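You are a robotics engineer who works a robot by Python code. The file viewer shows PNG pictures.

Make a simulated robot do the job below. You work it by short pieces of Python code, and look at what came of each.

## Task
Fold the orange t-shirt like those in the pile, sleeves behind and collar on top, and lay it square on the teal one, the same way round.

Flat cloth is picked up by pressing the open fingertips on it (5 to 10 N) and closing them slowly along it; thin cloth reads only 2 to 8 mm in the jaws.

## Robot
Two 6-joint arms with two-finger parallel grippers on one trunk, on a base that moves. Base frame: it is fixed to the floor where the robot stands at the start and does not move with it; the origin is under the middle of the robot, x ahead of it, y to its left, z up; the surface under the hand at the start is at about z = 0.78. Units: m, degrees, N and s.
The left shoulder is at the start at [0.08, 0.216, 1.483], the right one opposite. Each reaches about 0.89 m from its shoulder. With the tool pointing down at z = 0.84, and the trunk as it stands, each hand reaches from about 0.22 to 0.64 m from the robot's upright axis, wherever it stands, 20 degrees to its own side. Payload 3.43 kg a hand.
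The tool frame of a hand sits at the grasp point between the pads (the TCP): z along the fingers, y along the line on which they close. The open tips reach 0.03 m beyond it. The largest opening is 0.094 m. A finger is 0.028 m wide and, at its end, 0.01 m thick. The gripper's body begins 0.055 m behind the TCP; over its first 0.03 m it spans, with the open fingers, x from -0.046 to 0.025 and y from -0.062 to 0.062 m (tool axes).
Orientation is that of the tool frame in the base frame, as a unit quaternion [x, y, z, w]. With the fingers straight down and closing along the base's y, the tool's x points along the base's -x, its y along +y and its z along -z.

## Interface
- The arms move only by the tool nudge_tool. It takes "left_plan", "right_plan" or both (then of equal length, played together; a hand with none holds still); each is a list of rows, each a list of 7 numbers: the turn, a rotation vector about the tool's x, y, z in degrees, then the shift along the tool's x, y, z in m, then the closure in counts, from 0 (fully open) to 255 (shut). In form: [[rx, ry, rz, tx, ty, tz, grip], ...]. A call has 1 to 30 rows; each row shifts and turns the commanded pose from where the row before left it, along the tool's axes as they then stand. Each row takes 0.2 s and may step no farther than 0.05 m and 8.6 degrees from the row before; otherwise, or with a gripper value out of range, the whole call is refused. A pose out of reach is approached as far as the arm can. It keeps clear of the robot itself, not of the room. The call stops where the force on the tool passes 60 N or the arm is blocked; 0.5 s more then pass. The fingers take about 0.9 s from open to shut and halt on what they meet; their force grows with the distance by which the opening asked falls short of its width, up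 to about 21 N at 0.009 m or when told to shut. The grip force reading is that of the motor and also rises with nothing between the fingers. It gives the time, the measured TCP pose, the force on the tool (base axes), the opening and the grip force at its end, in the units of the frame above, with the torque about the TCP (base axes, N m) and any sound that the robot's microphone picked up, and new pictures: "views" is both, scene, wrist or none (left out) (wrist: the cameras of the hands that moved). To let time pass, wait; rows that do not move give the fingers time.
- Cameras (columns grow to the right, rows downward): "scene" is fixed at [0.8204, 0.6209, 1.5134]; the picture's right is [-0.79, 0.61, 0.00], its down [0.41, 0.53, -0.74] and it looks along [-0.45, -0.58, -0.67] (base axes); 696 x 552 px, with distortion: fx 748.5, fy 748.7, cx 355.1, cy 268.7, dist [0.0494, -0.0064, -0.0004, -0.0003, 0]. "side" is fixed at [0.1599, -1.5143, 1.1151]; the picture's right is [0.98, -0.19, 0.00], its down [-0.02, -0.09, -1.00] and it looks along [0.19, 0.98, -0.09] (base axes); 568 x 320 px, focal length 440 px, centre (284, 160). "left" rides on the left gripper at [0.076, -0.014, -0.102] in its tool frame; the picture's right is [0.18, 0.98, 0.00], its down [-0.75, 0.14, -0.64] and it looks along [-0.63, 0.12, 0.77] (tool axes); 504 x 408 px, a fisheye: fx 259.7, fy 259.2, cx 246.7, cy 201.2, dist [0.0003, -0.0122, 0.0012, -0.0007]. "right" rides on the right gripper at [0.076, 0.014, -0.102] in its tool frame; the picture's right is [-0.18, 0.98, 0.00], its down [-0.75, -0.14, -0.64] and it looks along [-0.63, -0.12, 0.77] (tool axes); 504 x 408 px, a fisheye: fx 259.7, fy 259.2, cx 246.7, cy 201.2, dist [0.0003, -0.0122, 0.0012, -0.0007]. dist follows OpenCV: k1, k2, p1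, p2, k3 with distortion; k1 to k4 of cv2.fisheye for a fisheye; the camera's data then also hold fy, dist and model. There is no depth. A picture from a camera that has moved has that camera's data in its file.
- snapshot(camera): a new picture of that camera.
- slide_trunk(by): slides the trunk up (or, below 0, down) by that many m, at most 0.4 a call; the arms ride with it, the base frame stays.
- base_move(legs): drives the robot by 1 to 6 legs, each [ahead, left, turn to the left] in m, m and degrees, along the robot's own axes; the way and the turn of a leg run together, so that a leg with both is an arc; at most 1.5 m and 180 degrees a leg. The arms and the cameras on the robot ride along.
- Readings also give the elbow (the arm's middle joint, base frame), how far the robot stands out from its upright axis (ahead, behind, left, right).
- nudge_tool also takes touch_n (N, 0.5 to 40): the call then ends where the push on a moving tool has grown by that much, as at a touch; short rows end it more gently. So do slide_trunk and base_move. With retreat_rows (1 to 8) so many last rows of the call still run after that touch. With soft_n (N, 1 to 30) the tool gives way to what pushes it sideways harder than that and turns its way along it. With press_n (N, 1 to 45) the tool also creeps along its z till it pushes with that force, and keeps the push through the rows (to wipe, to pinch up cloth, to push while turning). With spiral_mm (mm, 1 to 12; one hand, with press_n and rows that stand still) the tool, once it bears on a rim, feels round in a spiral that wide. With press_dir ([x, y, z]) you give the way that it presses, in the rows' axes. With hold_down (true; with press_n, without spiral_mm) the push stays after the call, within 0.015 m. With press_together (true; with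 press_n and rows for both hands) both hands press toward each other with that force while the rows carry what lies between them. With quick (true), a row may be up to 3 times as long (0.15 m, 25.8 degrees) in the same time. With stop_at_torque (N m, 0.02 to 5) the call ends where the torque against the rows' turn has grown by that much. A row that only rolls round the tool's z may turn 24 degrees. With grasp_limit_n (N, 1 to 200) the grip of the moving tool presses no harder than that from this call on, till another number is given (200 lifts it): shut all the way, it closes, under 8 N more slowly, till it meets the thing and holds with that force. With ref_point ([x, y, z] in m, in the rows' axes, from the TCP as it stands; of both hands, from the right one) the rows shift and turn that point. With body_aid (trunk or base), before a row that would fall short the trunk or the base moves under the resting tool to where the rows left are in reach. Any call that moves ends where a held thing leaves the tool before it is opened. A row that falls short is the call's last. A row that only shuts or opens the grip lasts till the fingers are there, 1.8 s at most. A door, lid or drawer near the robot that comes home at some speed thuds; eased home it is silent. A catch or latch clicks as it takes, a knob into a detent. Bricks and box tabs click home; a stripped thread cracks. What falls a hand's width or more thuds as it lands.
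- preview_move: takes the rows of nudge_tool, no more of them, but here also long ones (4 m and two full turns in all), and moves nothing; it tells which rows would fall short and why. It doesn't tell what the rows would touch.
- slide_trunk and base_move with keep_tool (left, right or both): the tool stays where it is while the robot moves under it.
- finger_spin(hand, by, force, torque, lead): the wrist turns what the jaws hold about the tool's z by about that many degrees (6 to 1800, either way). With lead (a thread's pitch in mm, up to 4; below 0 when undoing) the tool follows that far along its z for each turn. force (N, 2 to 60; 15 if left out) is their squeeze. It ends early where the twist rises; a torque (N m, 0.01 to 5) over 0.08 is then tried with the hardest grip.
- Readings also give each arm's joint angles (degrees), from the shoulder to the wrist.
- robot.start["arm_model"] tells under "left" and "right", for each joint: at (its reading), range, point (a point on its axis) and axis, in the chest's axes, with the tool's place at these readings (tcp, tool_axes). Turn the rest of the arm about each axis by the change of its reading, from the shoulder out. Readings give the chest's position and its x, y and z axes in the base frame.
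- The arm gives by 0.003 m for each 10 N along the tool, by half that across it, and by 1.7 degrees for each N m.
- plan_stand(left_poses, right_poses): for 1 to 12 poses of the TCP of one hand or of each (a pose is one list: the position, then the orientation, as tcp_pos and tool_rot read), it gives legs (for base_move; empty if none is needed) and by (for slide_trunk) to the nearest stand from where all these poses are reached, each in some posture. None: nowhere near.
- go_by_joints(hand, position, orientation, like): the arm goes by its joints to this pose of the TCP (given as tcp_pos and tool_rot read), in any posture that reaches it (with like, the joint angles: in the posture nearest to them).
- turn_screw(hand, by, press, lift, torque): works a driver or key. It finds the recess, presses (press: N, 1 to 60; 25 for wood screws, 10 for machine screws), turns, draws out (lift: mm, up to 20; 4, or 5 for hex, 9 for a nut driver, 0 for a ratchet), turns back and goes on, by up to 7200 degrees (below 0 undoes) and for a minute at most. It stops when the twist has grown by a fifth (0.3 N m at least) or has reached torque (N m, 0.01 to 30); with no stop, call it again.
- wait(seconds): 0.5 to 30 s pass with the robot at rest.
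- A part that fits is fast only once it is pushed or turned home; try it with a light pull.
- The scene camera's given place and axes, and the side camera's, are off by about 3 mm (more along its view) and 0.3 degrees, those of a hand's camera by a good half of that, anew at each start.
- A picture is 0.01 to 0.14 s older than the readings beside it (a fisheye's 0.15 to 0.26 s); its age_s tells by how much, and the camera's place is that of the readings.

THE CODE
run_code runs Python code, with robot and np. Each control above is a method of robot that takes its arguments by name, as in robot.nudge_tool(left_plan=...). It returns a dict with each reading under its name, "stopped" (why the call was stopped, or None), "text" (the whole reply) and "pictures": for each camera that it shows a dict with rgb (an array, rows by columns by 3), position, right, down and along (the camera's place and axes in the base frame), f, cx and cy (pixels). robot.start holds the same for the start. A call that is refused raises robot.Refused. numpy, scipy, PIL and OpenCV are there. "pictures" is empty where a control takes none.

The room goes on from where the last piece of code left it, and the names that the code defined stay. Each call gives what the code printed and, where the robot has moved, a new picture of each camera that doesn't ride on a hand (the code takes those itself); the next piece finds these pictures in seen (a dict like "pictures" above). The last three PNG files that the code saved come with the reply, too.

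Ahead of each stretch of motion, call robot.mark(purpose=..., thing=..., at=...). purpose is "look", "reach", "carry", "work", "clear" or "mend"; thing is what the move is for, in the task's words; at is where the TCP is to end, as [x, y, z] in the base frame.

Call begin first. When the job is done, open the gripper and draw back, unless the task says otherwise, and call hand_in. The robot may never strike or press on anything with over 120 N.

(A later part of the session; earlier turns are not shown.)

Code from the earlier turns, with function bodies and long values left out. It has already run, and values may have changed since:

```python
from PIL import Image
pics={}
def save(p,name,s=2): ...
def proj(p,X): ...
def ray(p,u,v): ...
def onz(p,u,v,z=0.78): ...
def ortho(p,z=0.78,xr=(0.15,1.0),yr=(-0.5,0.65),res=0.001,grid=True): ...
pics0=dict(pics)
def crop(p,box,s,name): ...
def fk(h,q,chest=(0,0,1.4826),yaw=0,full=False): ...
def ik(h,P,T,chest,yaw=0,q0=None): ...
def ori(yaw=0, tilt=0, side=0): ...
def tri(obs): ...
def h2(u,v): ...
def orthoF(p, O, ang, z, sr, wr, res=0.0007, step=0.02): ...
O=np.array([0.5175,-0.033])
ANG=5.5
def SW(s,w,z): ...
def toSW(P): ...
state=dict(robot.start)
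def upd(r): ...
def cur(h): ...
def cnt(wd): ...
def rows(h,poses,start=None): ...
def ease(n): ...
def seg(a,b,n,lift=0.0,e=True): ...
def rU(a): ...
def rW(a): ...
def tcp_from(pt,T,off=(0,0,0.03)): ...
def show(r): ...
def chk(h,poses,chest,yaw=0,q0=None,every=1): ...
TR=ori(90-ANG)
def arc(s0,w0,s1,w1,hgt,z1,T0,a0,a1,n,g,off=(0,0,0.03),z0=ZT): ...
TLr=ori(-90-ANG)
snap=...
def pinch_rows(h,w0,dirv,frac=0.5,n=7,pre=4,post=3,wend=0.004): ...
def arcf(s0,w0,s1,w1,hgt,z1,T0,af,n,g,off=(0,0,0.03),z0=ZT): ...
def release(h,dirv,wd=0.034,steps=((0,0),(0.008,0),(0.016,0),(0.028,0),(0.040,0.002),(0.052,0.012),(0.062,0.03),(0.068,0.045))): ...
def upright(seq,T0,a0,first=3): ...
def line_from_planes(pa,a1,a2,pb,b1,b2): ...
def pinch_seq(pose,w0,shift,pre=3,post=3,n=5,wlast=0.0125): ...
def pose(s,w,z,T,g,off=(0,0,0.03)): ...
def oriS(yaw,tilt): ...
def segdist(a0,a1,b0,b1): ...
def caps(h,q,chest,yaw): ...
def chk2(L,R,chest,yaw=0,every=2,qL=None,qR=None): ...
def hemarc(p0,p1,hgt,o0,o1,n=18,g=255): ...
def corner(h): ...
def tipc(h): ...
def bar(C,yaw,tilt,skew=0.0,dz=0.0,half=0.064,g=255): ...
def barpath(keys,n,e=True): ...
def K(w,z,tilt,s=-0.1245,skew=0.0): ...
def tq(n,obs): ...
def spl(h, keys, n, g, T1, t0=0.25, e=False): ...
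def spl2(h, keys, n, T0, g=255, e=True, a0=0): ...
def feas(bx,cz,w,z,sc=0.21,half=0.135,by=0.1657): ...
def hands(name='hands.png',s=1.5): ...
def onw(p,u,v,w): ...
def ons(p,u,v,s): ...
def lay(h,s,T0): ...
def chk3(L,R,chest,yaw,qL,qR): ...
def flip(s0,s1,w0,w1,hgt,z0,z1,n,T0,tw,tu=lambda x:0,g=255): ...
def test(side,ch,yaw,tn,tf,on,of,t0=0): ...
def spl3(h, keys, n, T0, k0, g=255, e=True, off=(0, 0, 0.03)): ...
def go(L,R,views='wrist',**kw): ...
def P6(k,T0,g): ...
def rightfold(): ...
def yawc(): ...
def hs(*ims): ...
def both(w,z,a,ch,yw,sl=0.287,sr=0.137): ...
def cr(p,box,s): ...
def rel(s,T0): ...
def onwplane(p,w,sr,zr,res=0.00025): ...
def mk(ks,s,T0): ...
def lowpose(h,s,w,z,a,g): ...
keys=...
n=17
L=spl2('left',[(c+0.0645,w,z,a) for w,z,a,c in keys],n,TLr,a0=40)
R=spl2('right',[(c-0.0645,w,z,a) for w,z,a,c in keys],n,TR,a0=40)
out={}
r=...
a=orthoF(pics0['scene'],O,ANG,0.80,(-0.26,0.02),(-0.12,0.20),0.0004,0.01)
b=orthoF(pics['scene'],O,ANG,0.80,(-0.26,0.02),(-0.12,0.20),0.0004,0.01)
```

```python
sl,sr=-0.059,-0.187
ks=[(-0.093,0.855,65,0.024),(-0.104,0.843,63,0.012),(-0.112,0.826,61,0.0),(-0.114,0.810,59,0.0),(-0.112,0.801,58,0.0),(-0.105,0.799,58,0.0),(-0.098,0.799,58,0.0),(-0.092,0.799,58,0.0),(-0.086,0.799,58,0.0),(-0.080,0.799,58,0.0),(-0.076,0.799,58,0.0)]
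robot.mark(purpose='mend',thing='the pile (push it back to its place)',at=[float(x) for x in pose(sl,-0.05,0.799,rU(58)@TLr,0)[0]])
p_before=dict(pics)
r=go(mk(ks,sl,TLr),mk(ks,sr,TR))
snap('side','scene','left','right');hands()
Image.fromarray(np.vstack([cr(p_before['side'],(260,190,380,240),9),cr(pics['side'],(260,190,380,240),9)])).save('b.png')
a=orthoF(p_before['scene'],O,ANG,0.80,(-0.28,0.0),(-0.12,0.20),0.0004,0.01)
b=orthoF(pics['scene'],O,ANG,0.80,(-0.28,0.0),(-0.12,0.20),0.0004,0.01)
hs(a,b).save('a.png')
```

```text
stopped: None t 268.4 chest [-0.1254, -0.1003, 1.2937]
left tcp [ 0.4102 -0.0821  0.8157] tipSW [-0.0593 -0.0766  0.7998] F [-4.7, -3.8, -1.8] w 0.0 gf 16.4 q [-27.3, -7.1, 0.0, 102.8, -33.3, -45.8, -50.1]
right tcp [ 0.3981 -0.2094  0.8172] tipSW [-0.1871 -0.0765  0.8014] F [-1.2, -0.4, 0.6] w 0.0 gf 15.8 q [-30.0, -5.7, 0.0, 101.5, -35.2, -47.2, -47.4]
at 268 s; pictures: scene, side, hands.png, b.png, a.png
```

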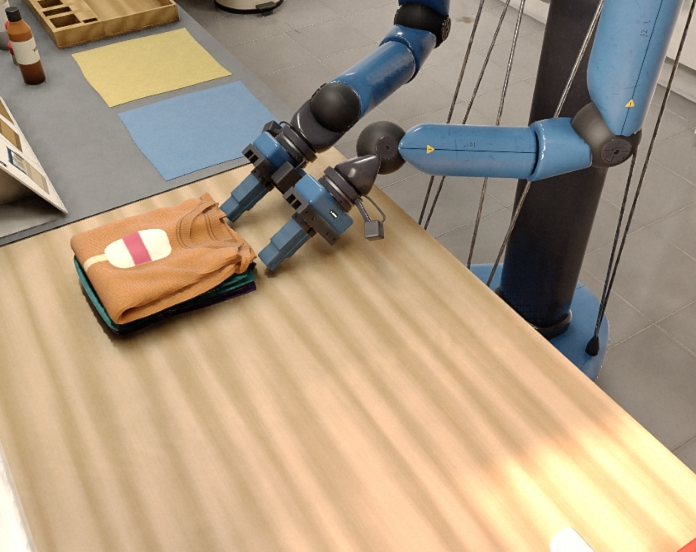

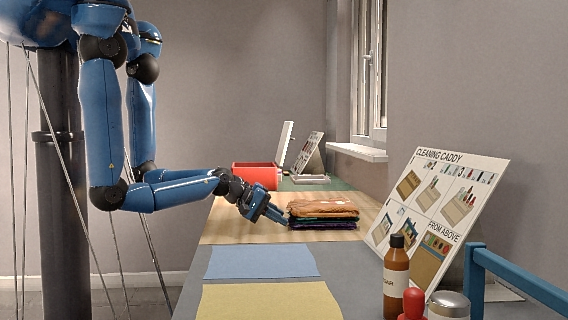

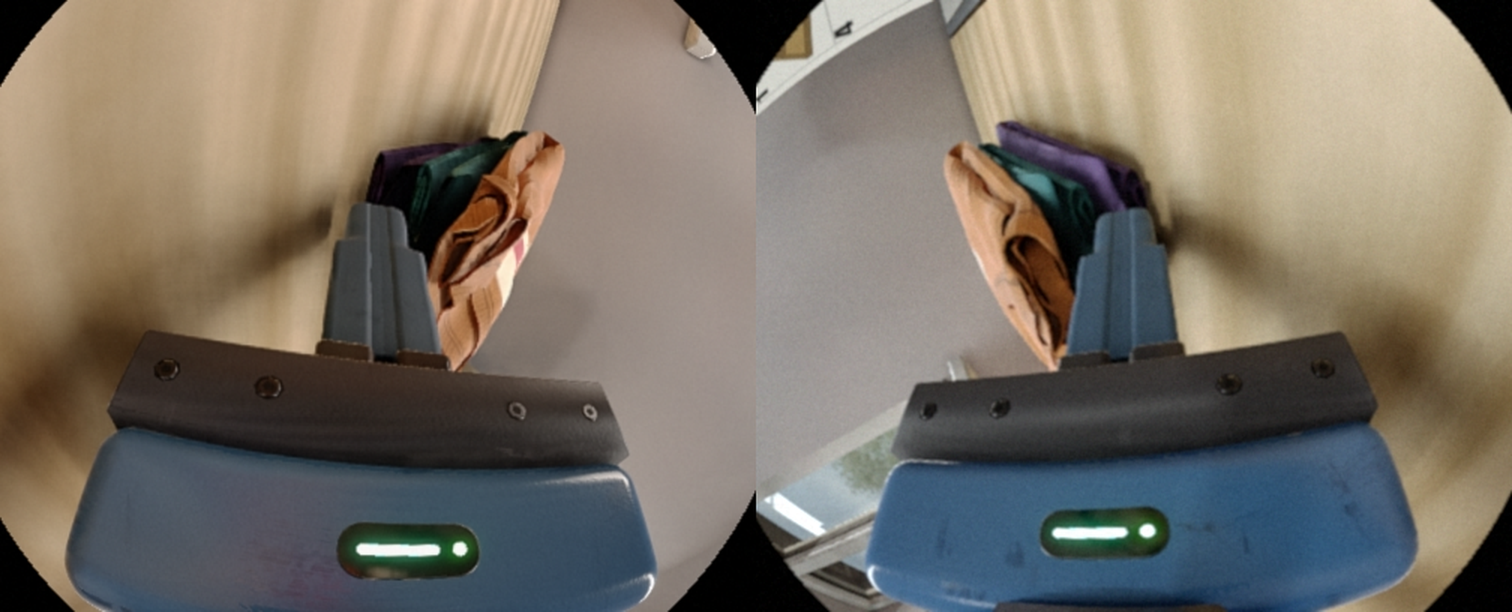

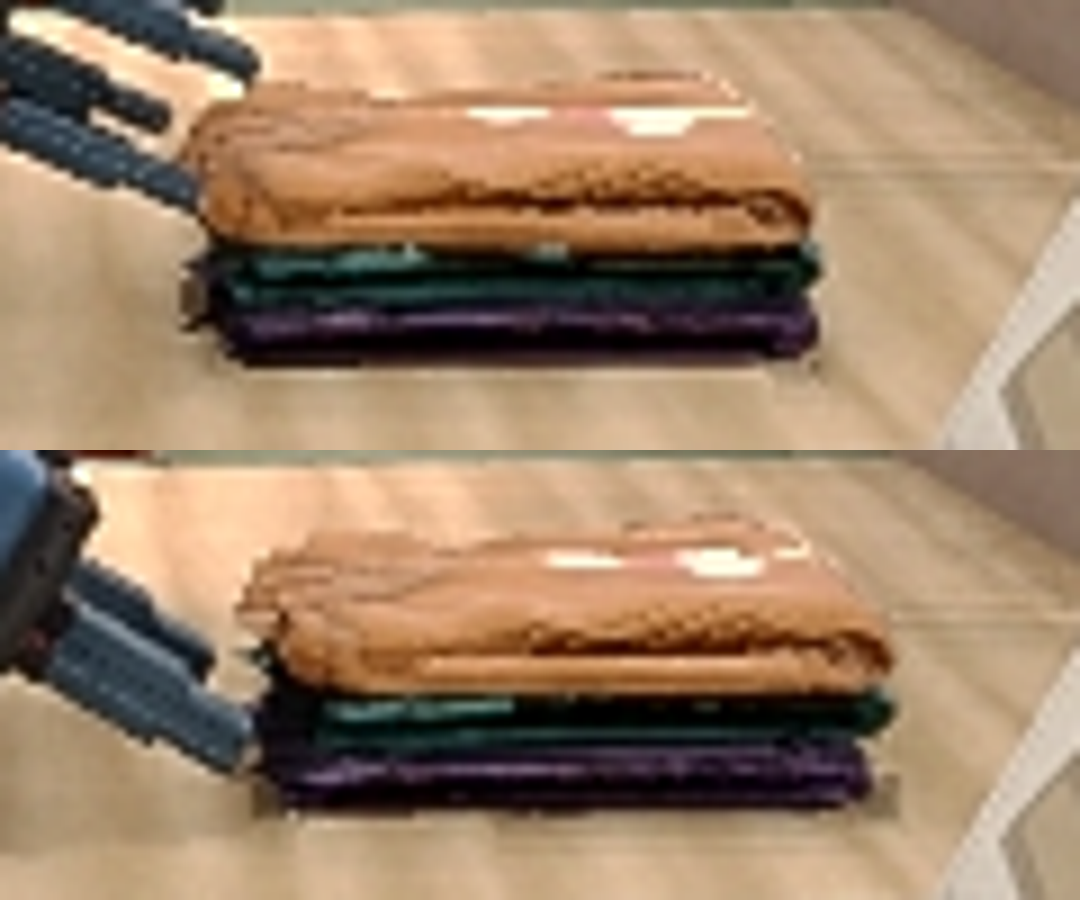

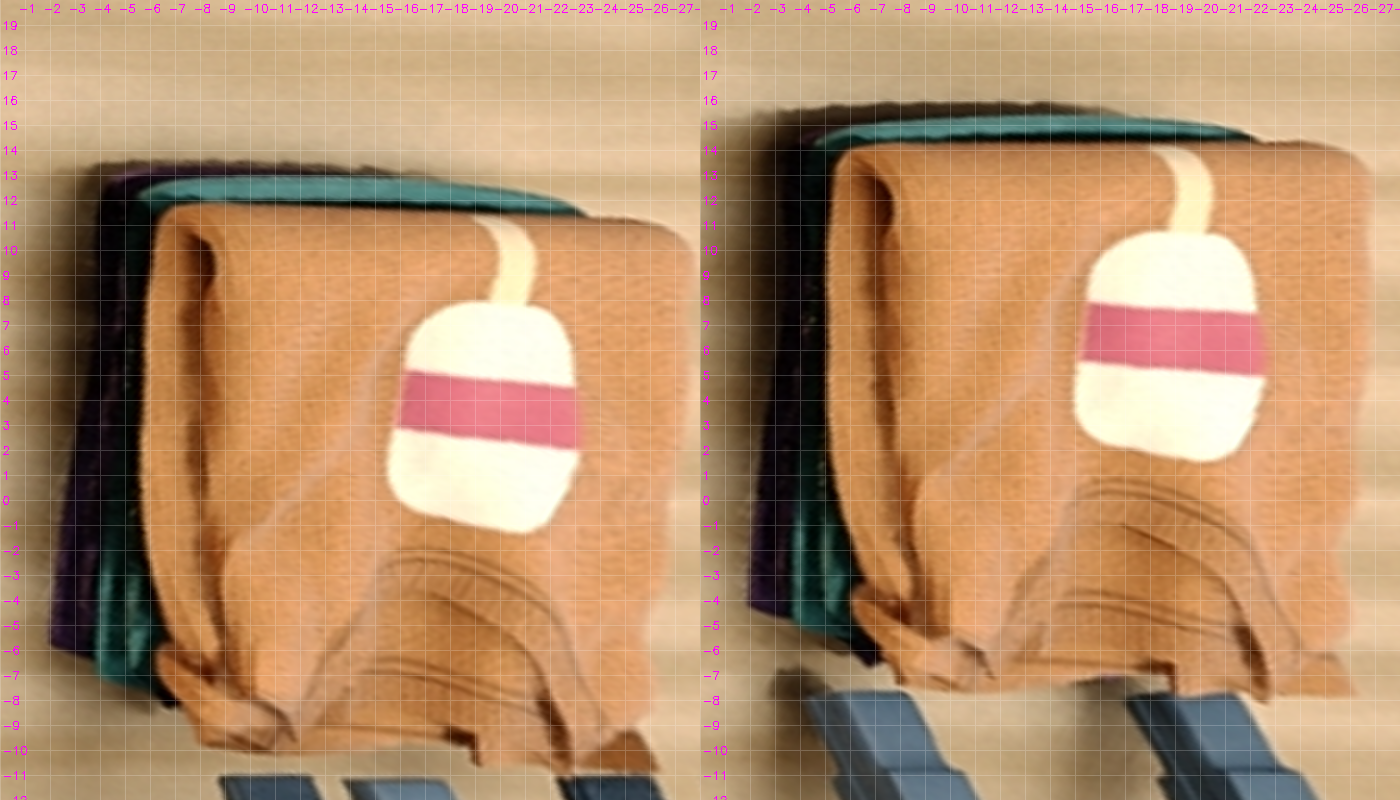

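```python
ks=[(-0.071,0.7995,58,0.0),(-0.065,0.7995,58,0.0),(-0.059,0.7995,58,0.0),(-0.0555,0.7995,58,0.0),(-0.0555,0.7995,58,0.0)]
r=go(mk(ks,sl,TLr),mk(ks,sr,TR),views='none')
if r is not None and r['stopped'] is None:
    ks=[(-0.062,0.802,58,0.0,0),(-0.078,0.811,56,0.0,0.001),(-0.098,0.828,52,0.015,0.005),(-0.116,0.852,47,0.04,0.012),(-0.130,0.880,42,0.065,0.022),(-0.139,0.906,38,0.085,0.033),(-0.143,0.925,35,0.094,0.042),(-0.144,0.934,34,0.094,0.046)]
    L=[pose(sl+d,w,z,rU(a)@TLr,cnt(g)) for w,z,a,g,d in ks];R=[pose(sr-d,w,z,rU(a)@TR,cnt(g)) for w,z,a,g,d in ks]
    robot.mark(purpose='clear',thing='the pile with the orange t-shirt',at=[float(x) for x in L[-1][0]])
    r=go(L,R)
snap('side','scene','left','right');hands()
Image.fromarray(np.vstack([cr(pics0['side'],(270,190,380,240),10),cr(pics['side'],(270,190,380,240),10)])).save('b.png')
a=orthoF(pics0['scene'],O,ANG,0.817,(-0.27,0.01),(-0.10,0.22),0.0004,0.01)
b=orthoF(pics['scene'],O,ANG,0.817,(-0.27,0.01),(-0.10,0.22),0.0004,0.01)
hs(a,b).save('a.png')
```

```text
stopped: None t 270.2 chest [-0.1261, -0.1002, 1.2938]
left tcp [ 0.4317 -0.0843  0.8154] tipSW [-0.0592 -0.0551  0.7995] F [-3.9, -2.8, -1.9] w 0.0 gf 15.9 q [-25.7, -3.9, 0.0, 99.5, -31.8, -45.2, -51.4]
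right tcp [ 0.4184 -0.2111  0.8167] tipSW [-0.1868 -0.056   0.801 ] F [-1.7, 1.8, 3.3] w 0.0 gf 16.1 q [-28.3, -2.9, 0.0, 98.4, -34.1, -45.7, -48.9]
stopped: None t 272.4 chest [-0.1248, -0.1003, 1.2937]
left tcp [ 0.3566 -0.0311  0.958 ] tipSW [-0.0133 -0.1435  0.9332] F [-2.5, -1.4, -3.4] w 0.0937 gf 0.0 q [-19.7, 0.6, 0.0, 133.8, -11.7, -101.7, -75.8]
right tcp [ 0.3382 -0.2496  0.9569] tipSW [-0.2327 -0.1412  0.9318] F [2.4, 1.2, -2.0] w 0.0939 gf 0.1 q [-21.9, 2.4, 0.0, 131.9, -11.8, -102.5, -74.7]
at 272 s; pictures: scene, side, hands.png, b.png, a.png
```

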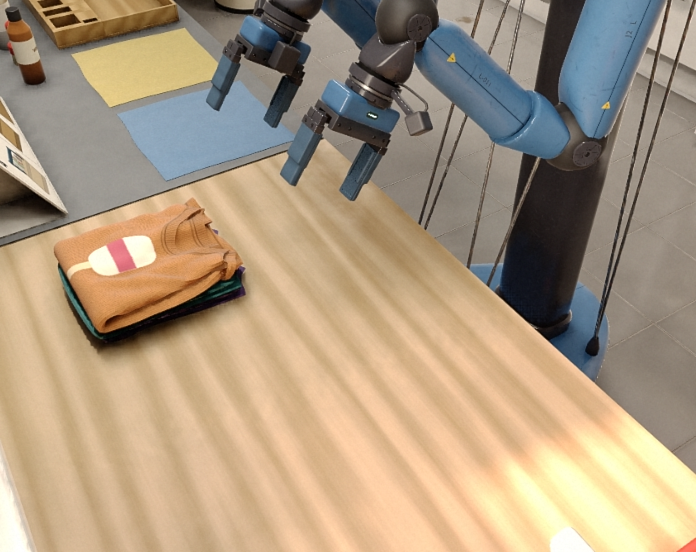

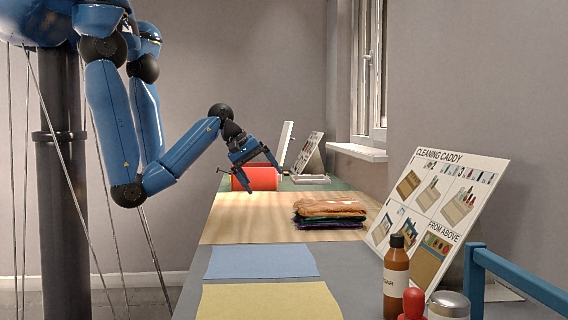

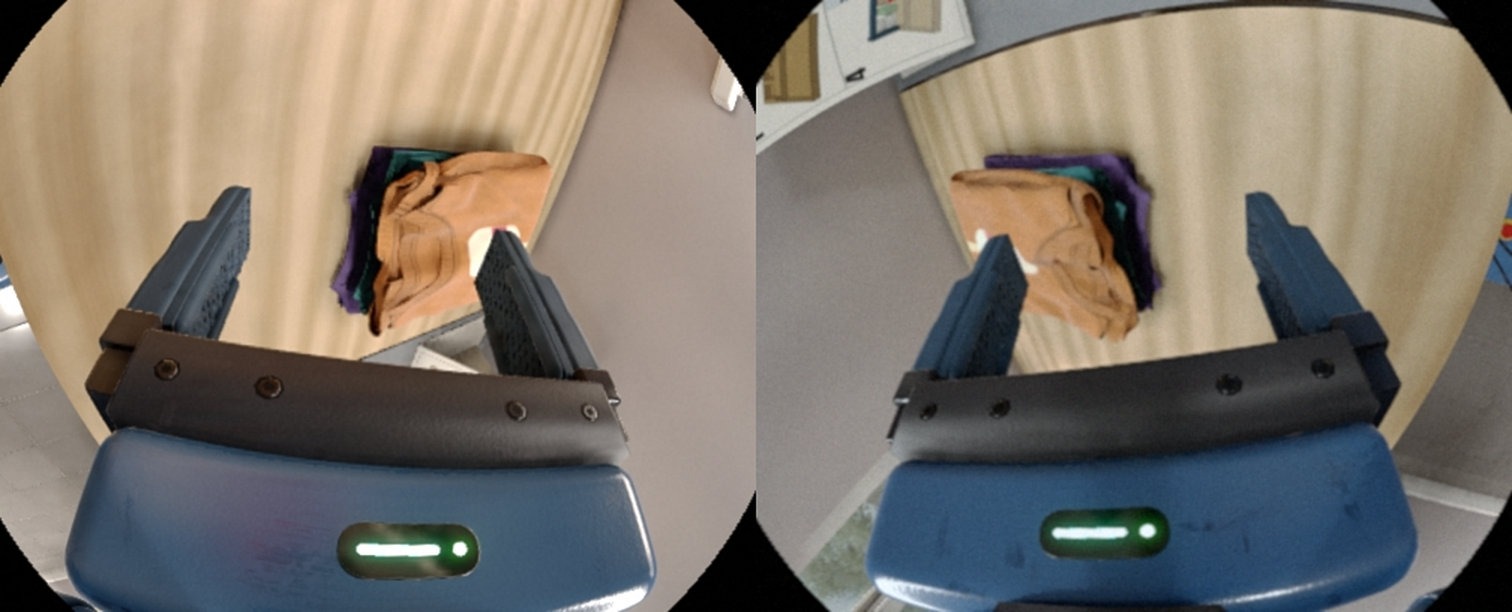

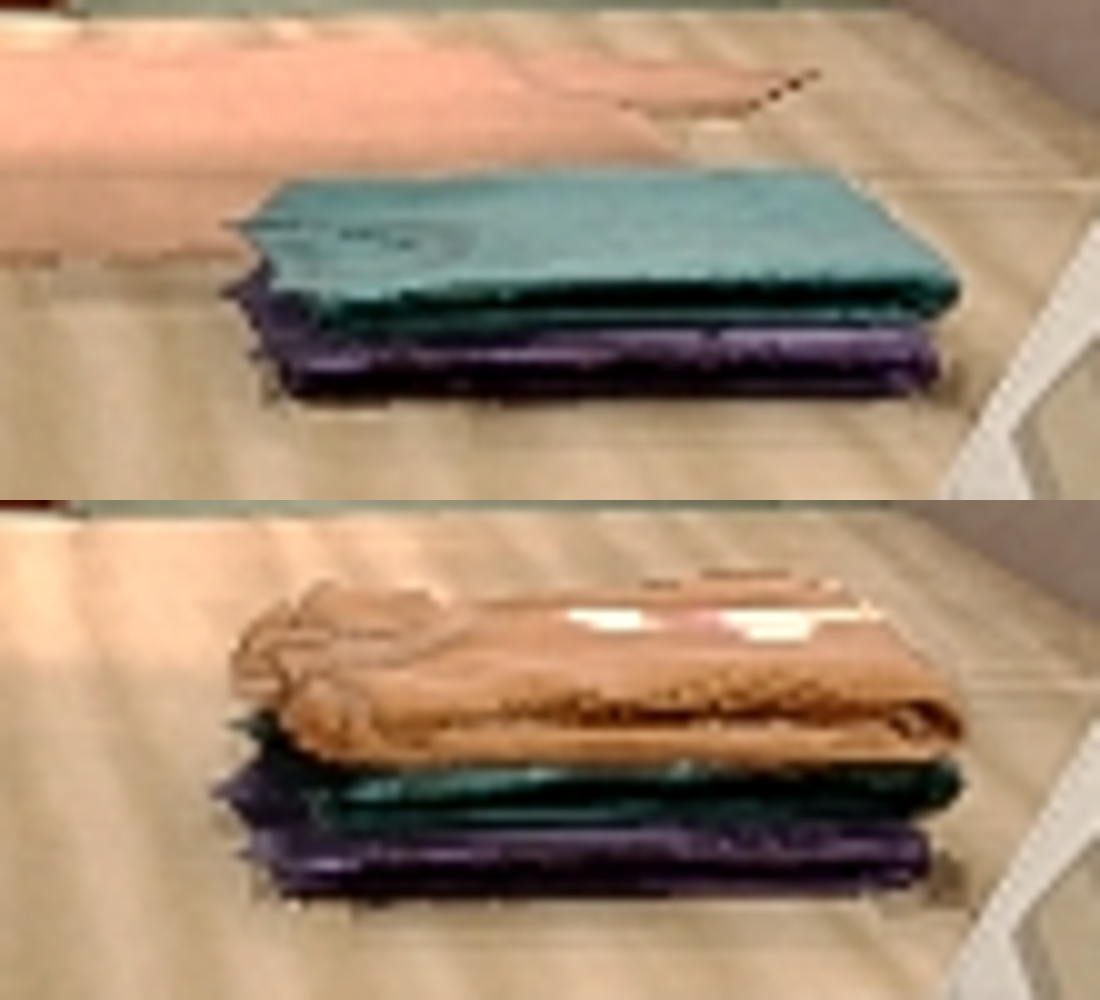

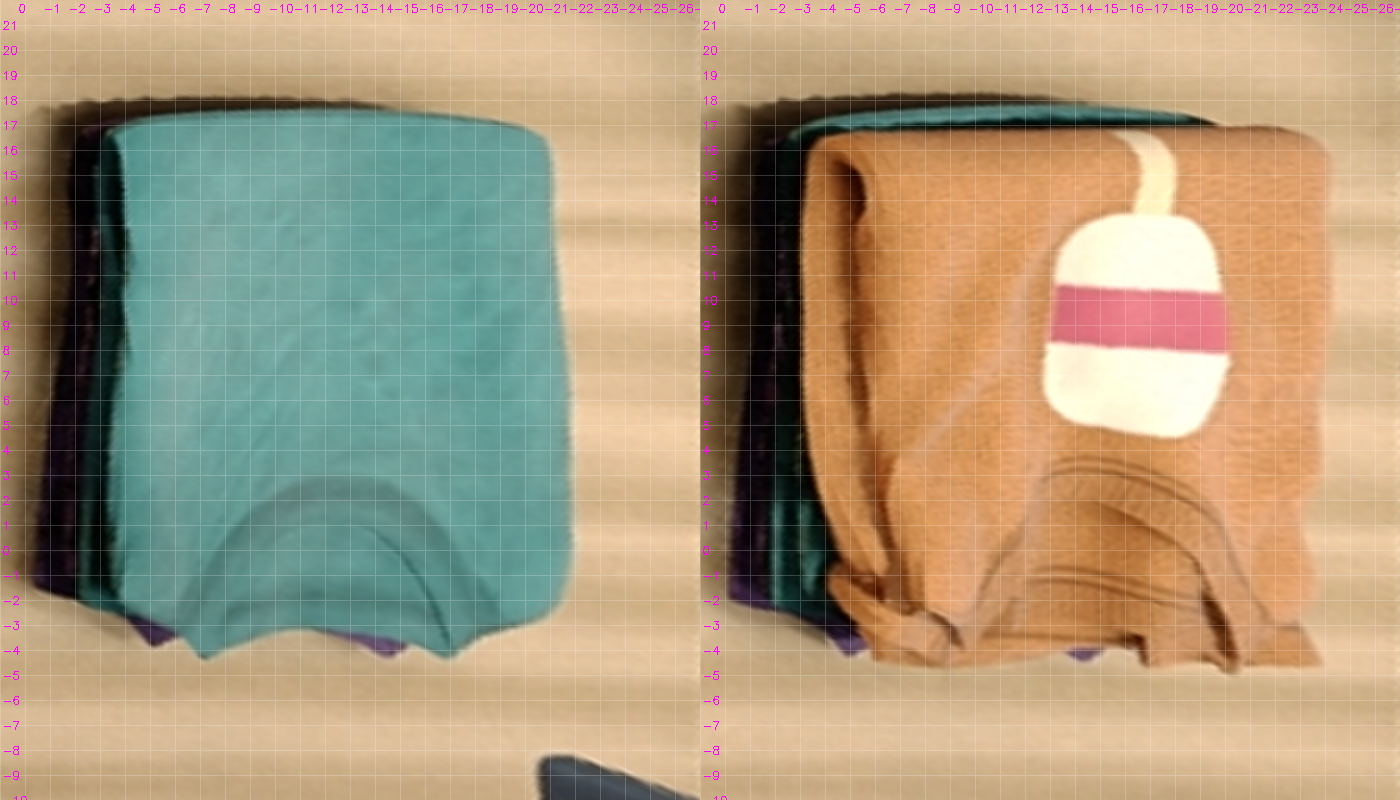

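```python
sc=pics['scene']
def up(p,box,s,rot): return np.array(Image.fromarray(p['rgb']).crop(box).resize(((box[2]-box[0])*s,(box[3]-box[1])*s),Image.BICUBIC).rotate(rot,expand=True))
hs(up(pics['left'],(215,85,380,235),4,90),up(pics['right'],(120,90,285,240),4,-90)).save('a.png')
crop(sc,(40,185,265,360),5,'b.png')
d=np.abs(sc['rgb'].astype(int)-pics0['scene']['rgb'].astype(int)).max(2).clip(0,255).astype(np.uint8)
d2=np.abs(pics['side']['rgb'].astype(int)-pics0['side']['rgb'].astype(int)).max(2).clip(0,255).astype(np.uint8)
Image.fromarray(np.hstack([d,np.vstack([d2,np.zeros((552-320,568),np.uint8)])])).point(lambda v:min(255,v*3)).save('c.png')
tq('far left',[(sc,(101,330)),(pics['left'],(546/1.5,160/1.5))])
tq('far right',[(sc,(55,249)),(pics['right'],((953-756)/1.5,177/1.5))])
```

```text
far left [-0.022  0.164  0.833] [[0.5, 0.7], [0.3, 0.5]]
far right [-0.204  0.166  0.832] [[1.5, 1.1], [-1.4, -0.3]]
at 272 s; pictures: a.png, b.png, c.png
```

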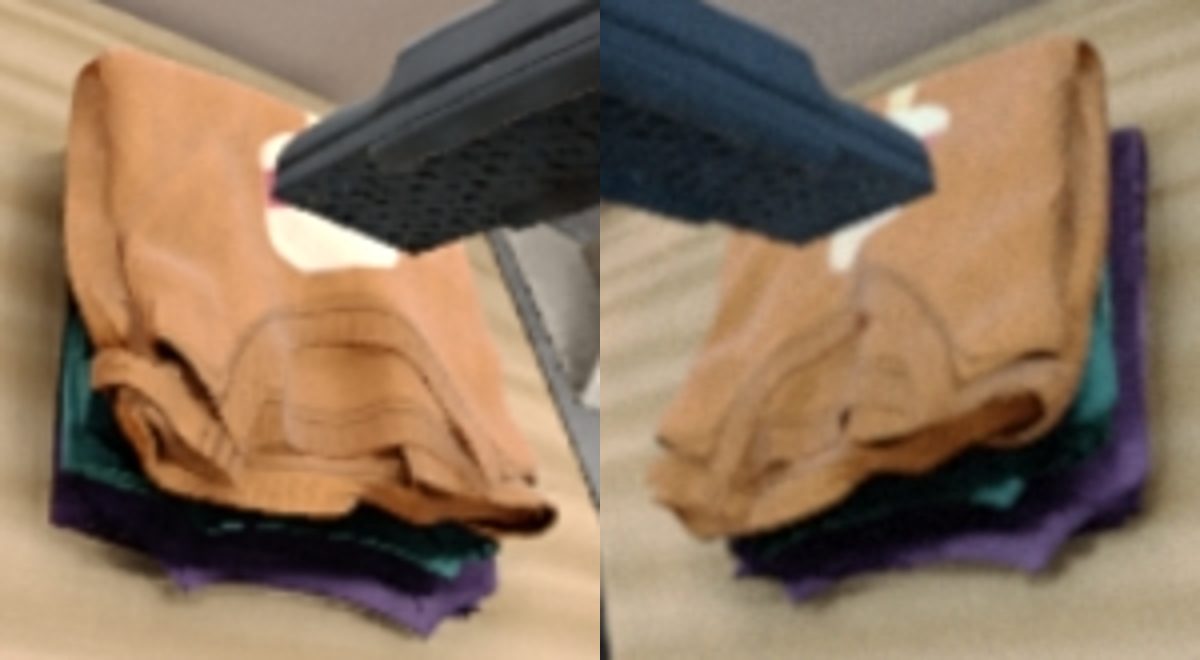

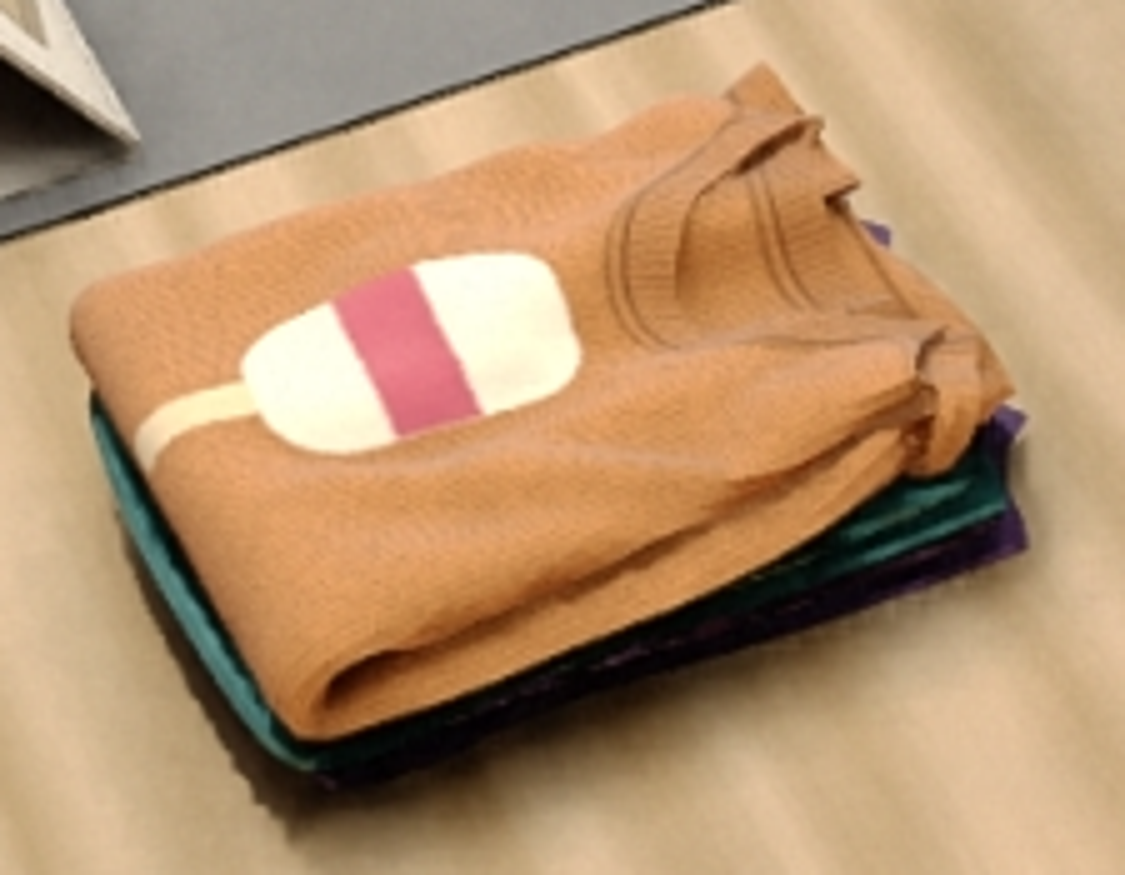

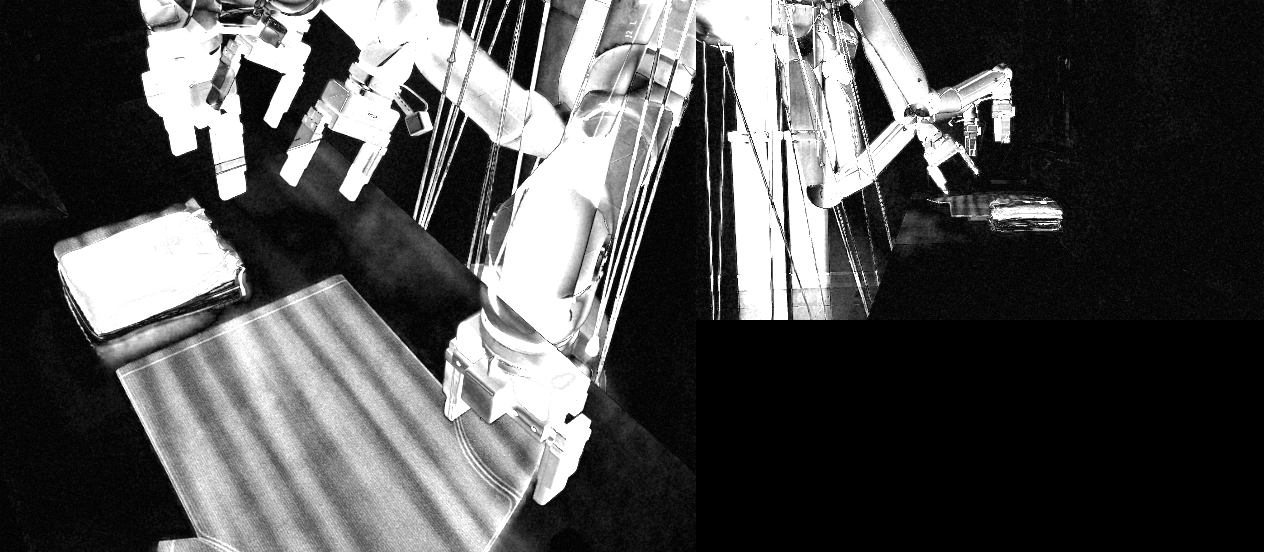

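Request:
hand_in()

```text
Handed in.
```

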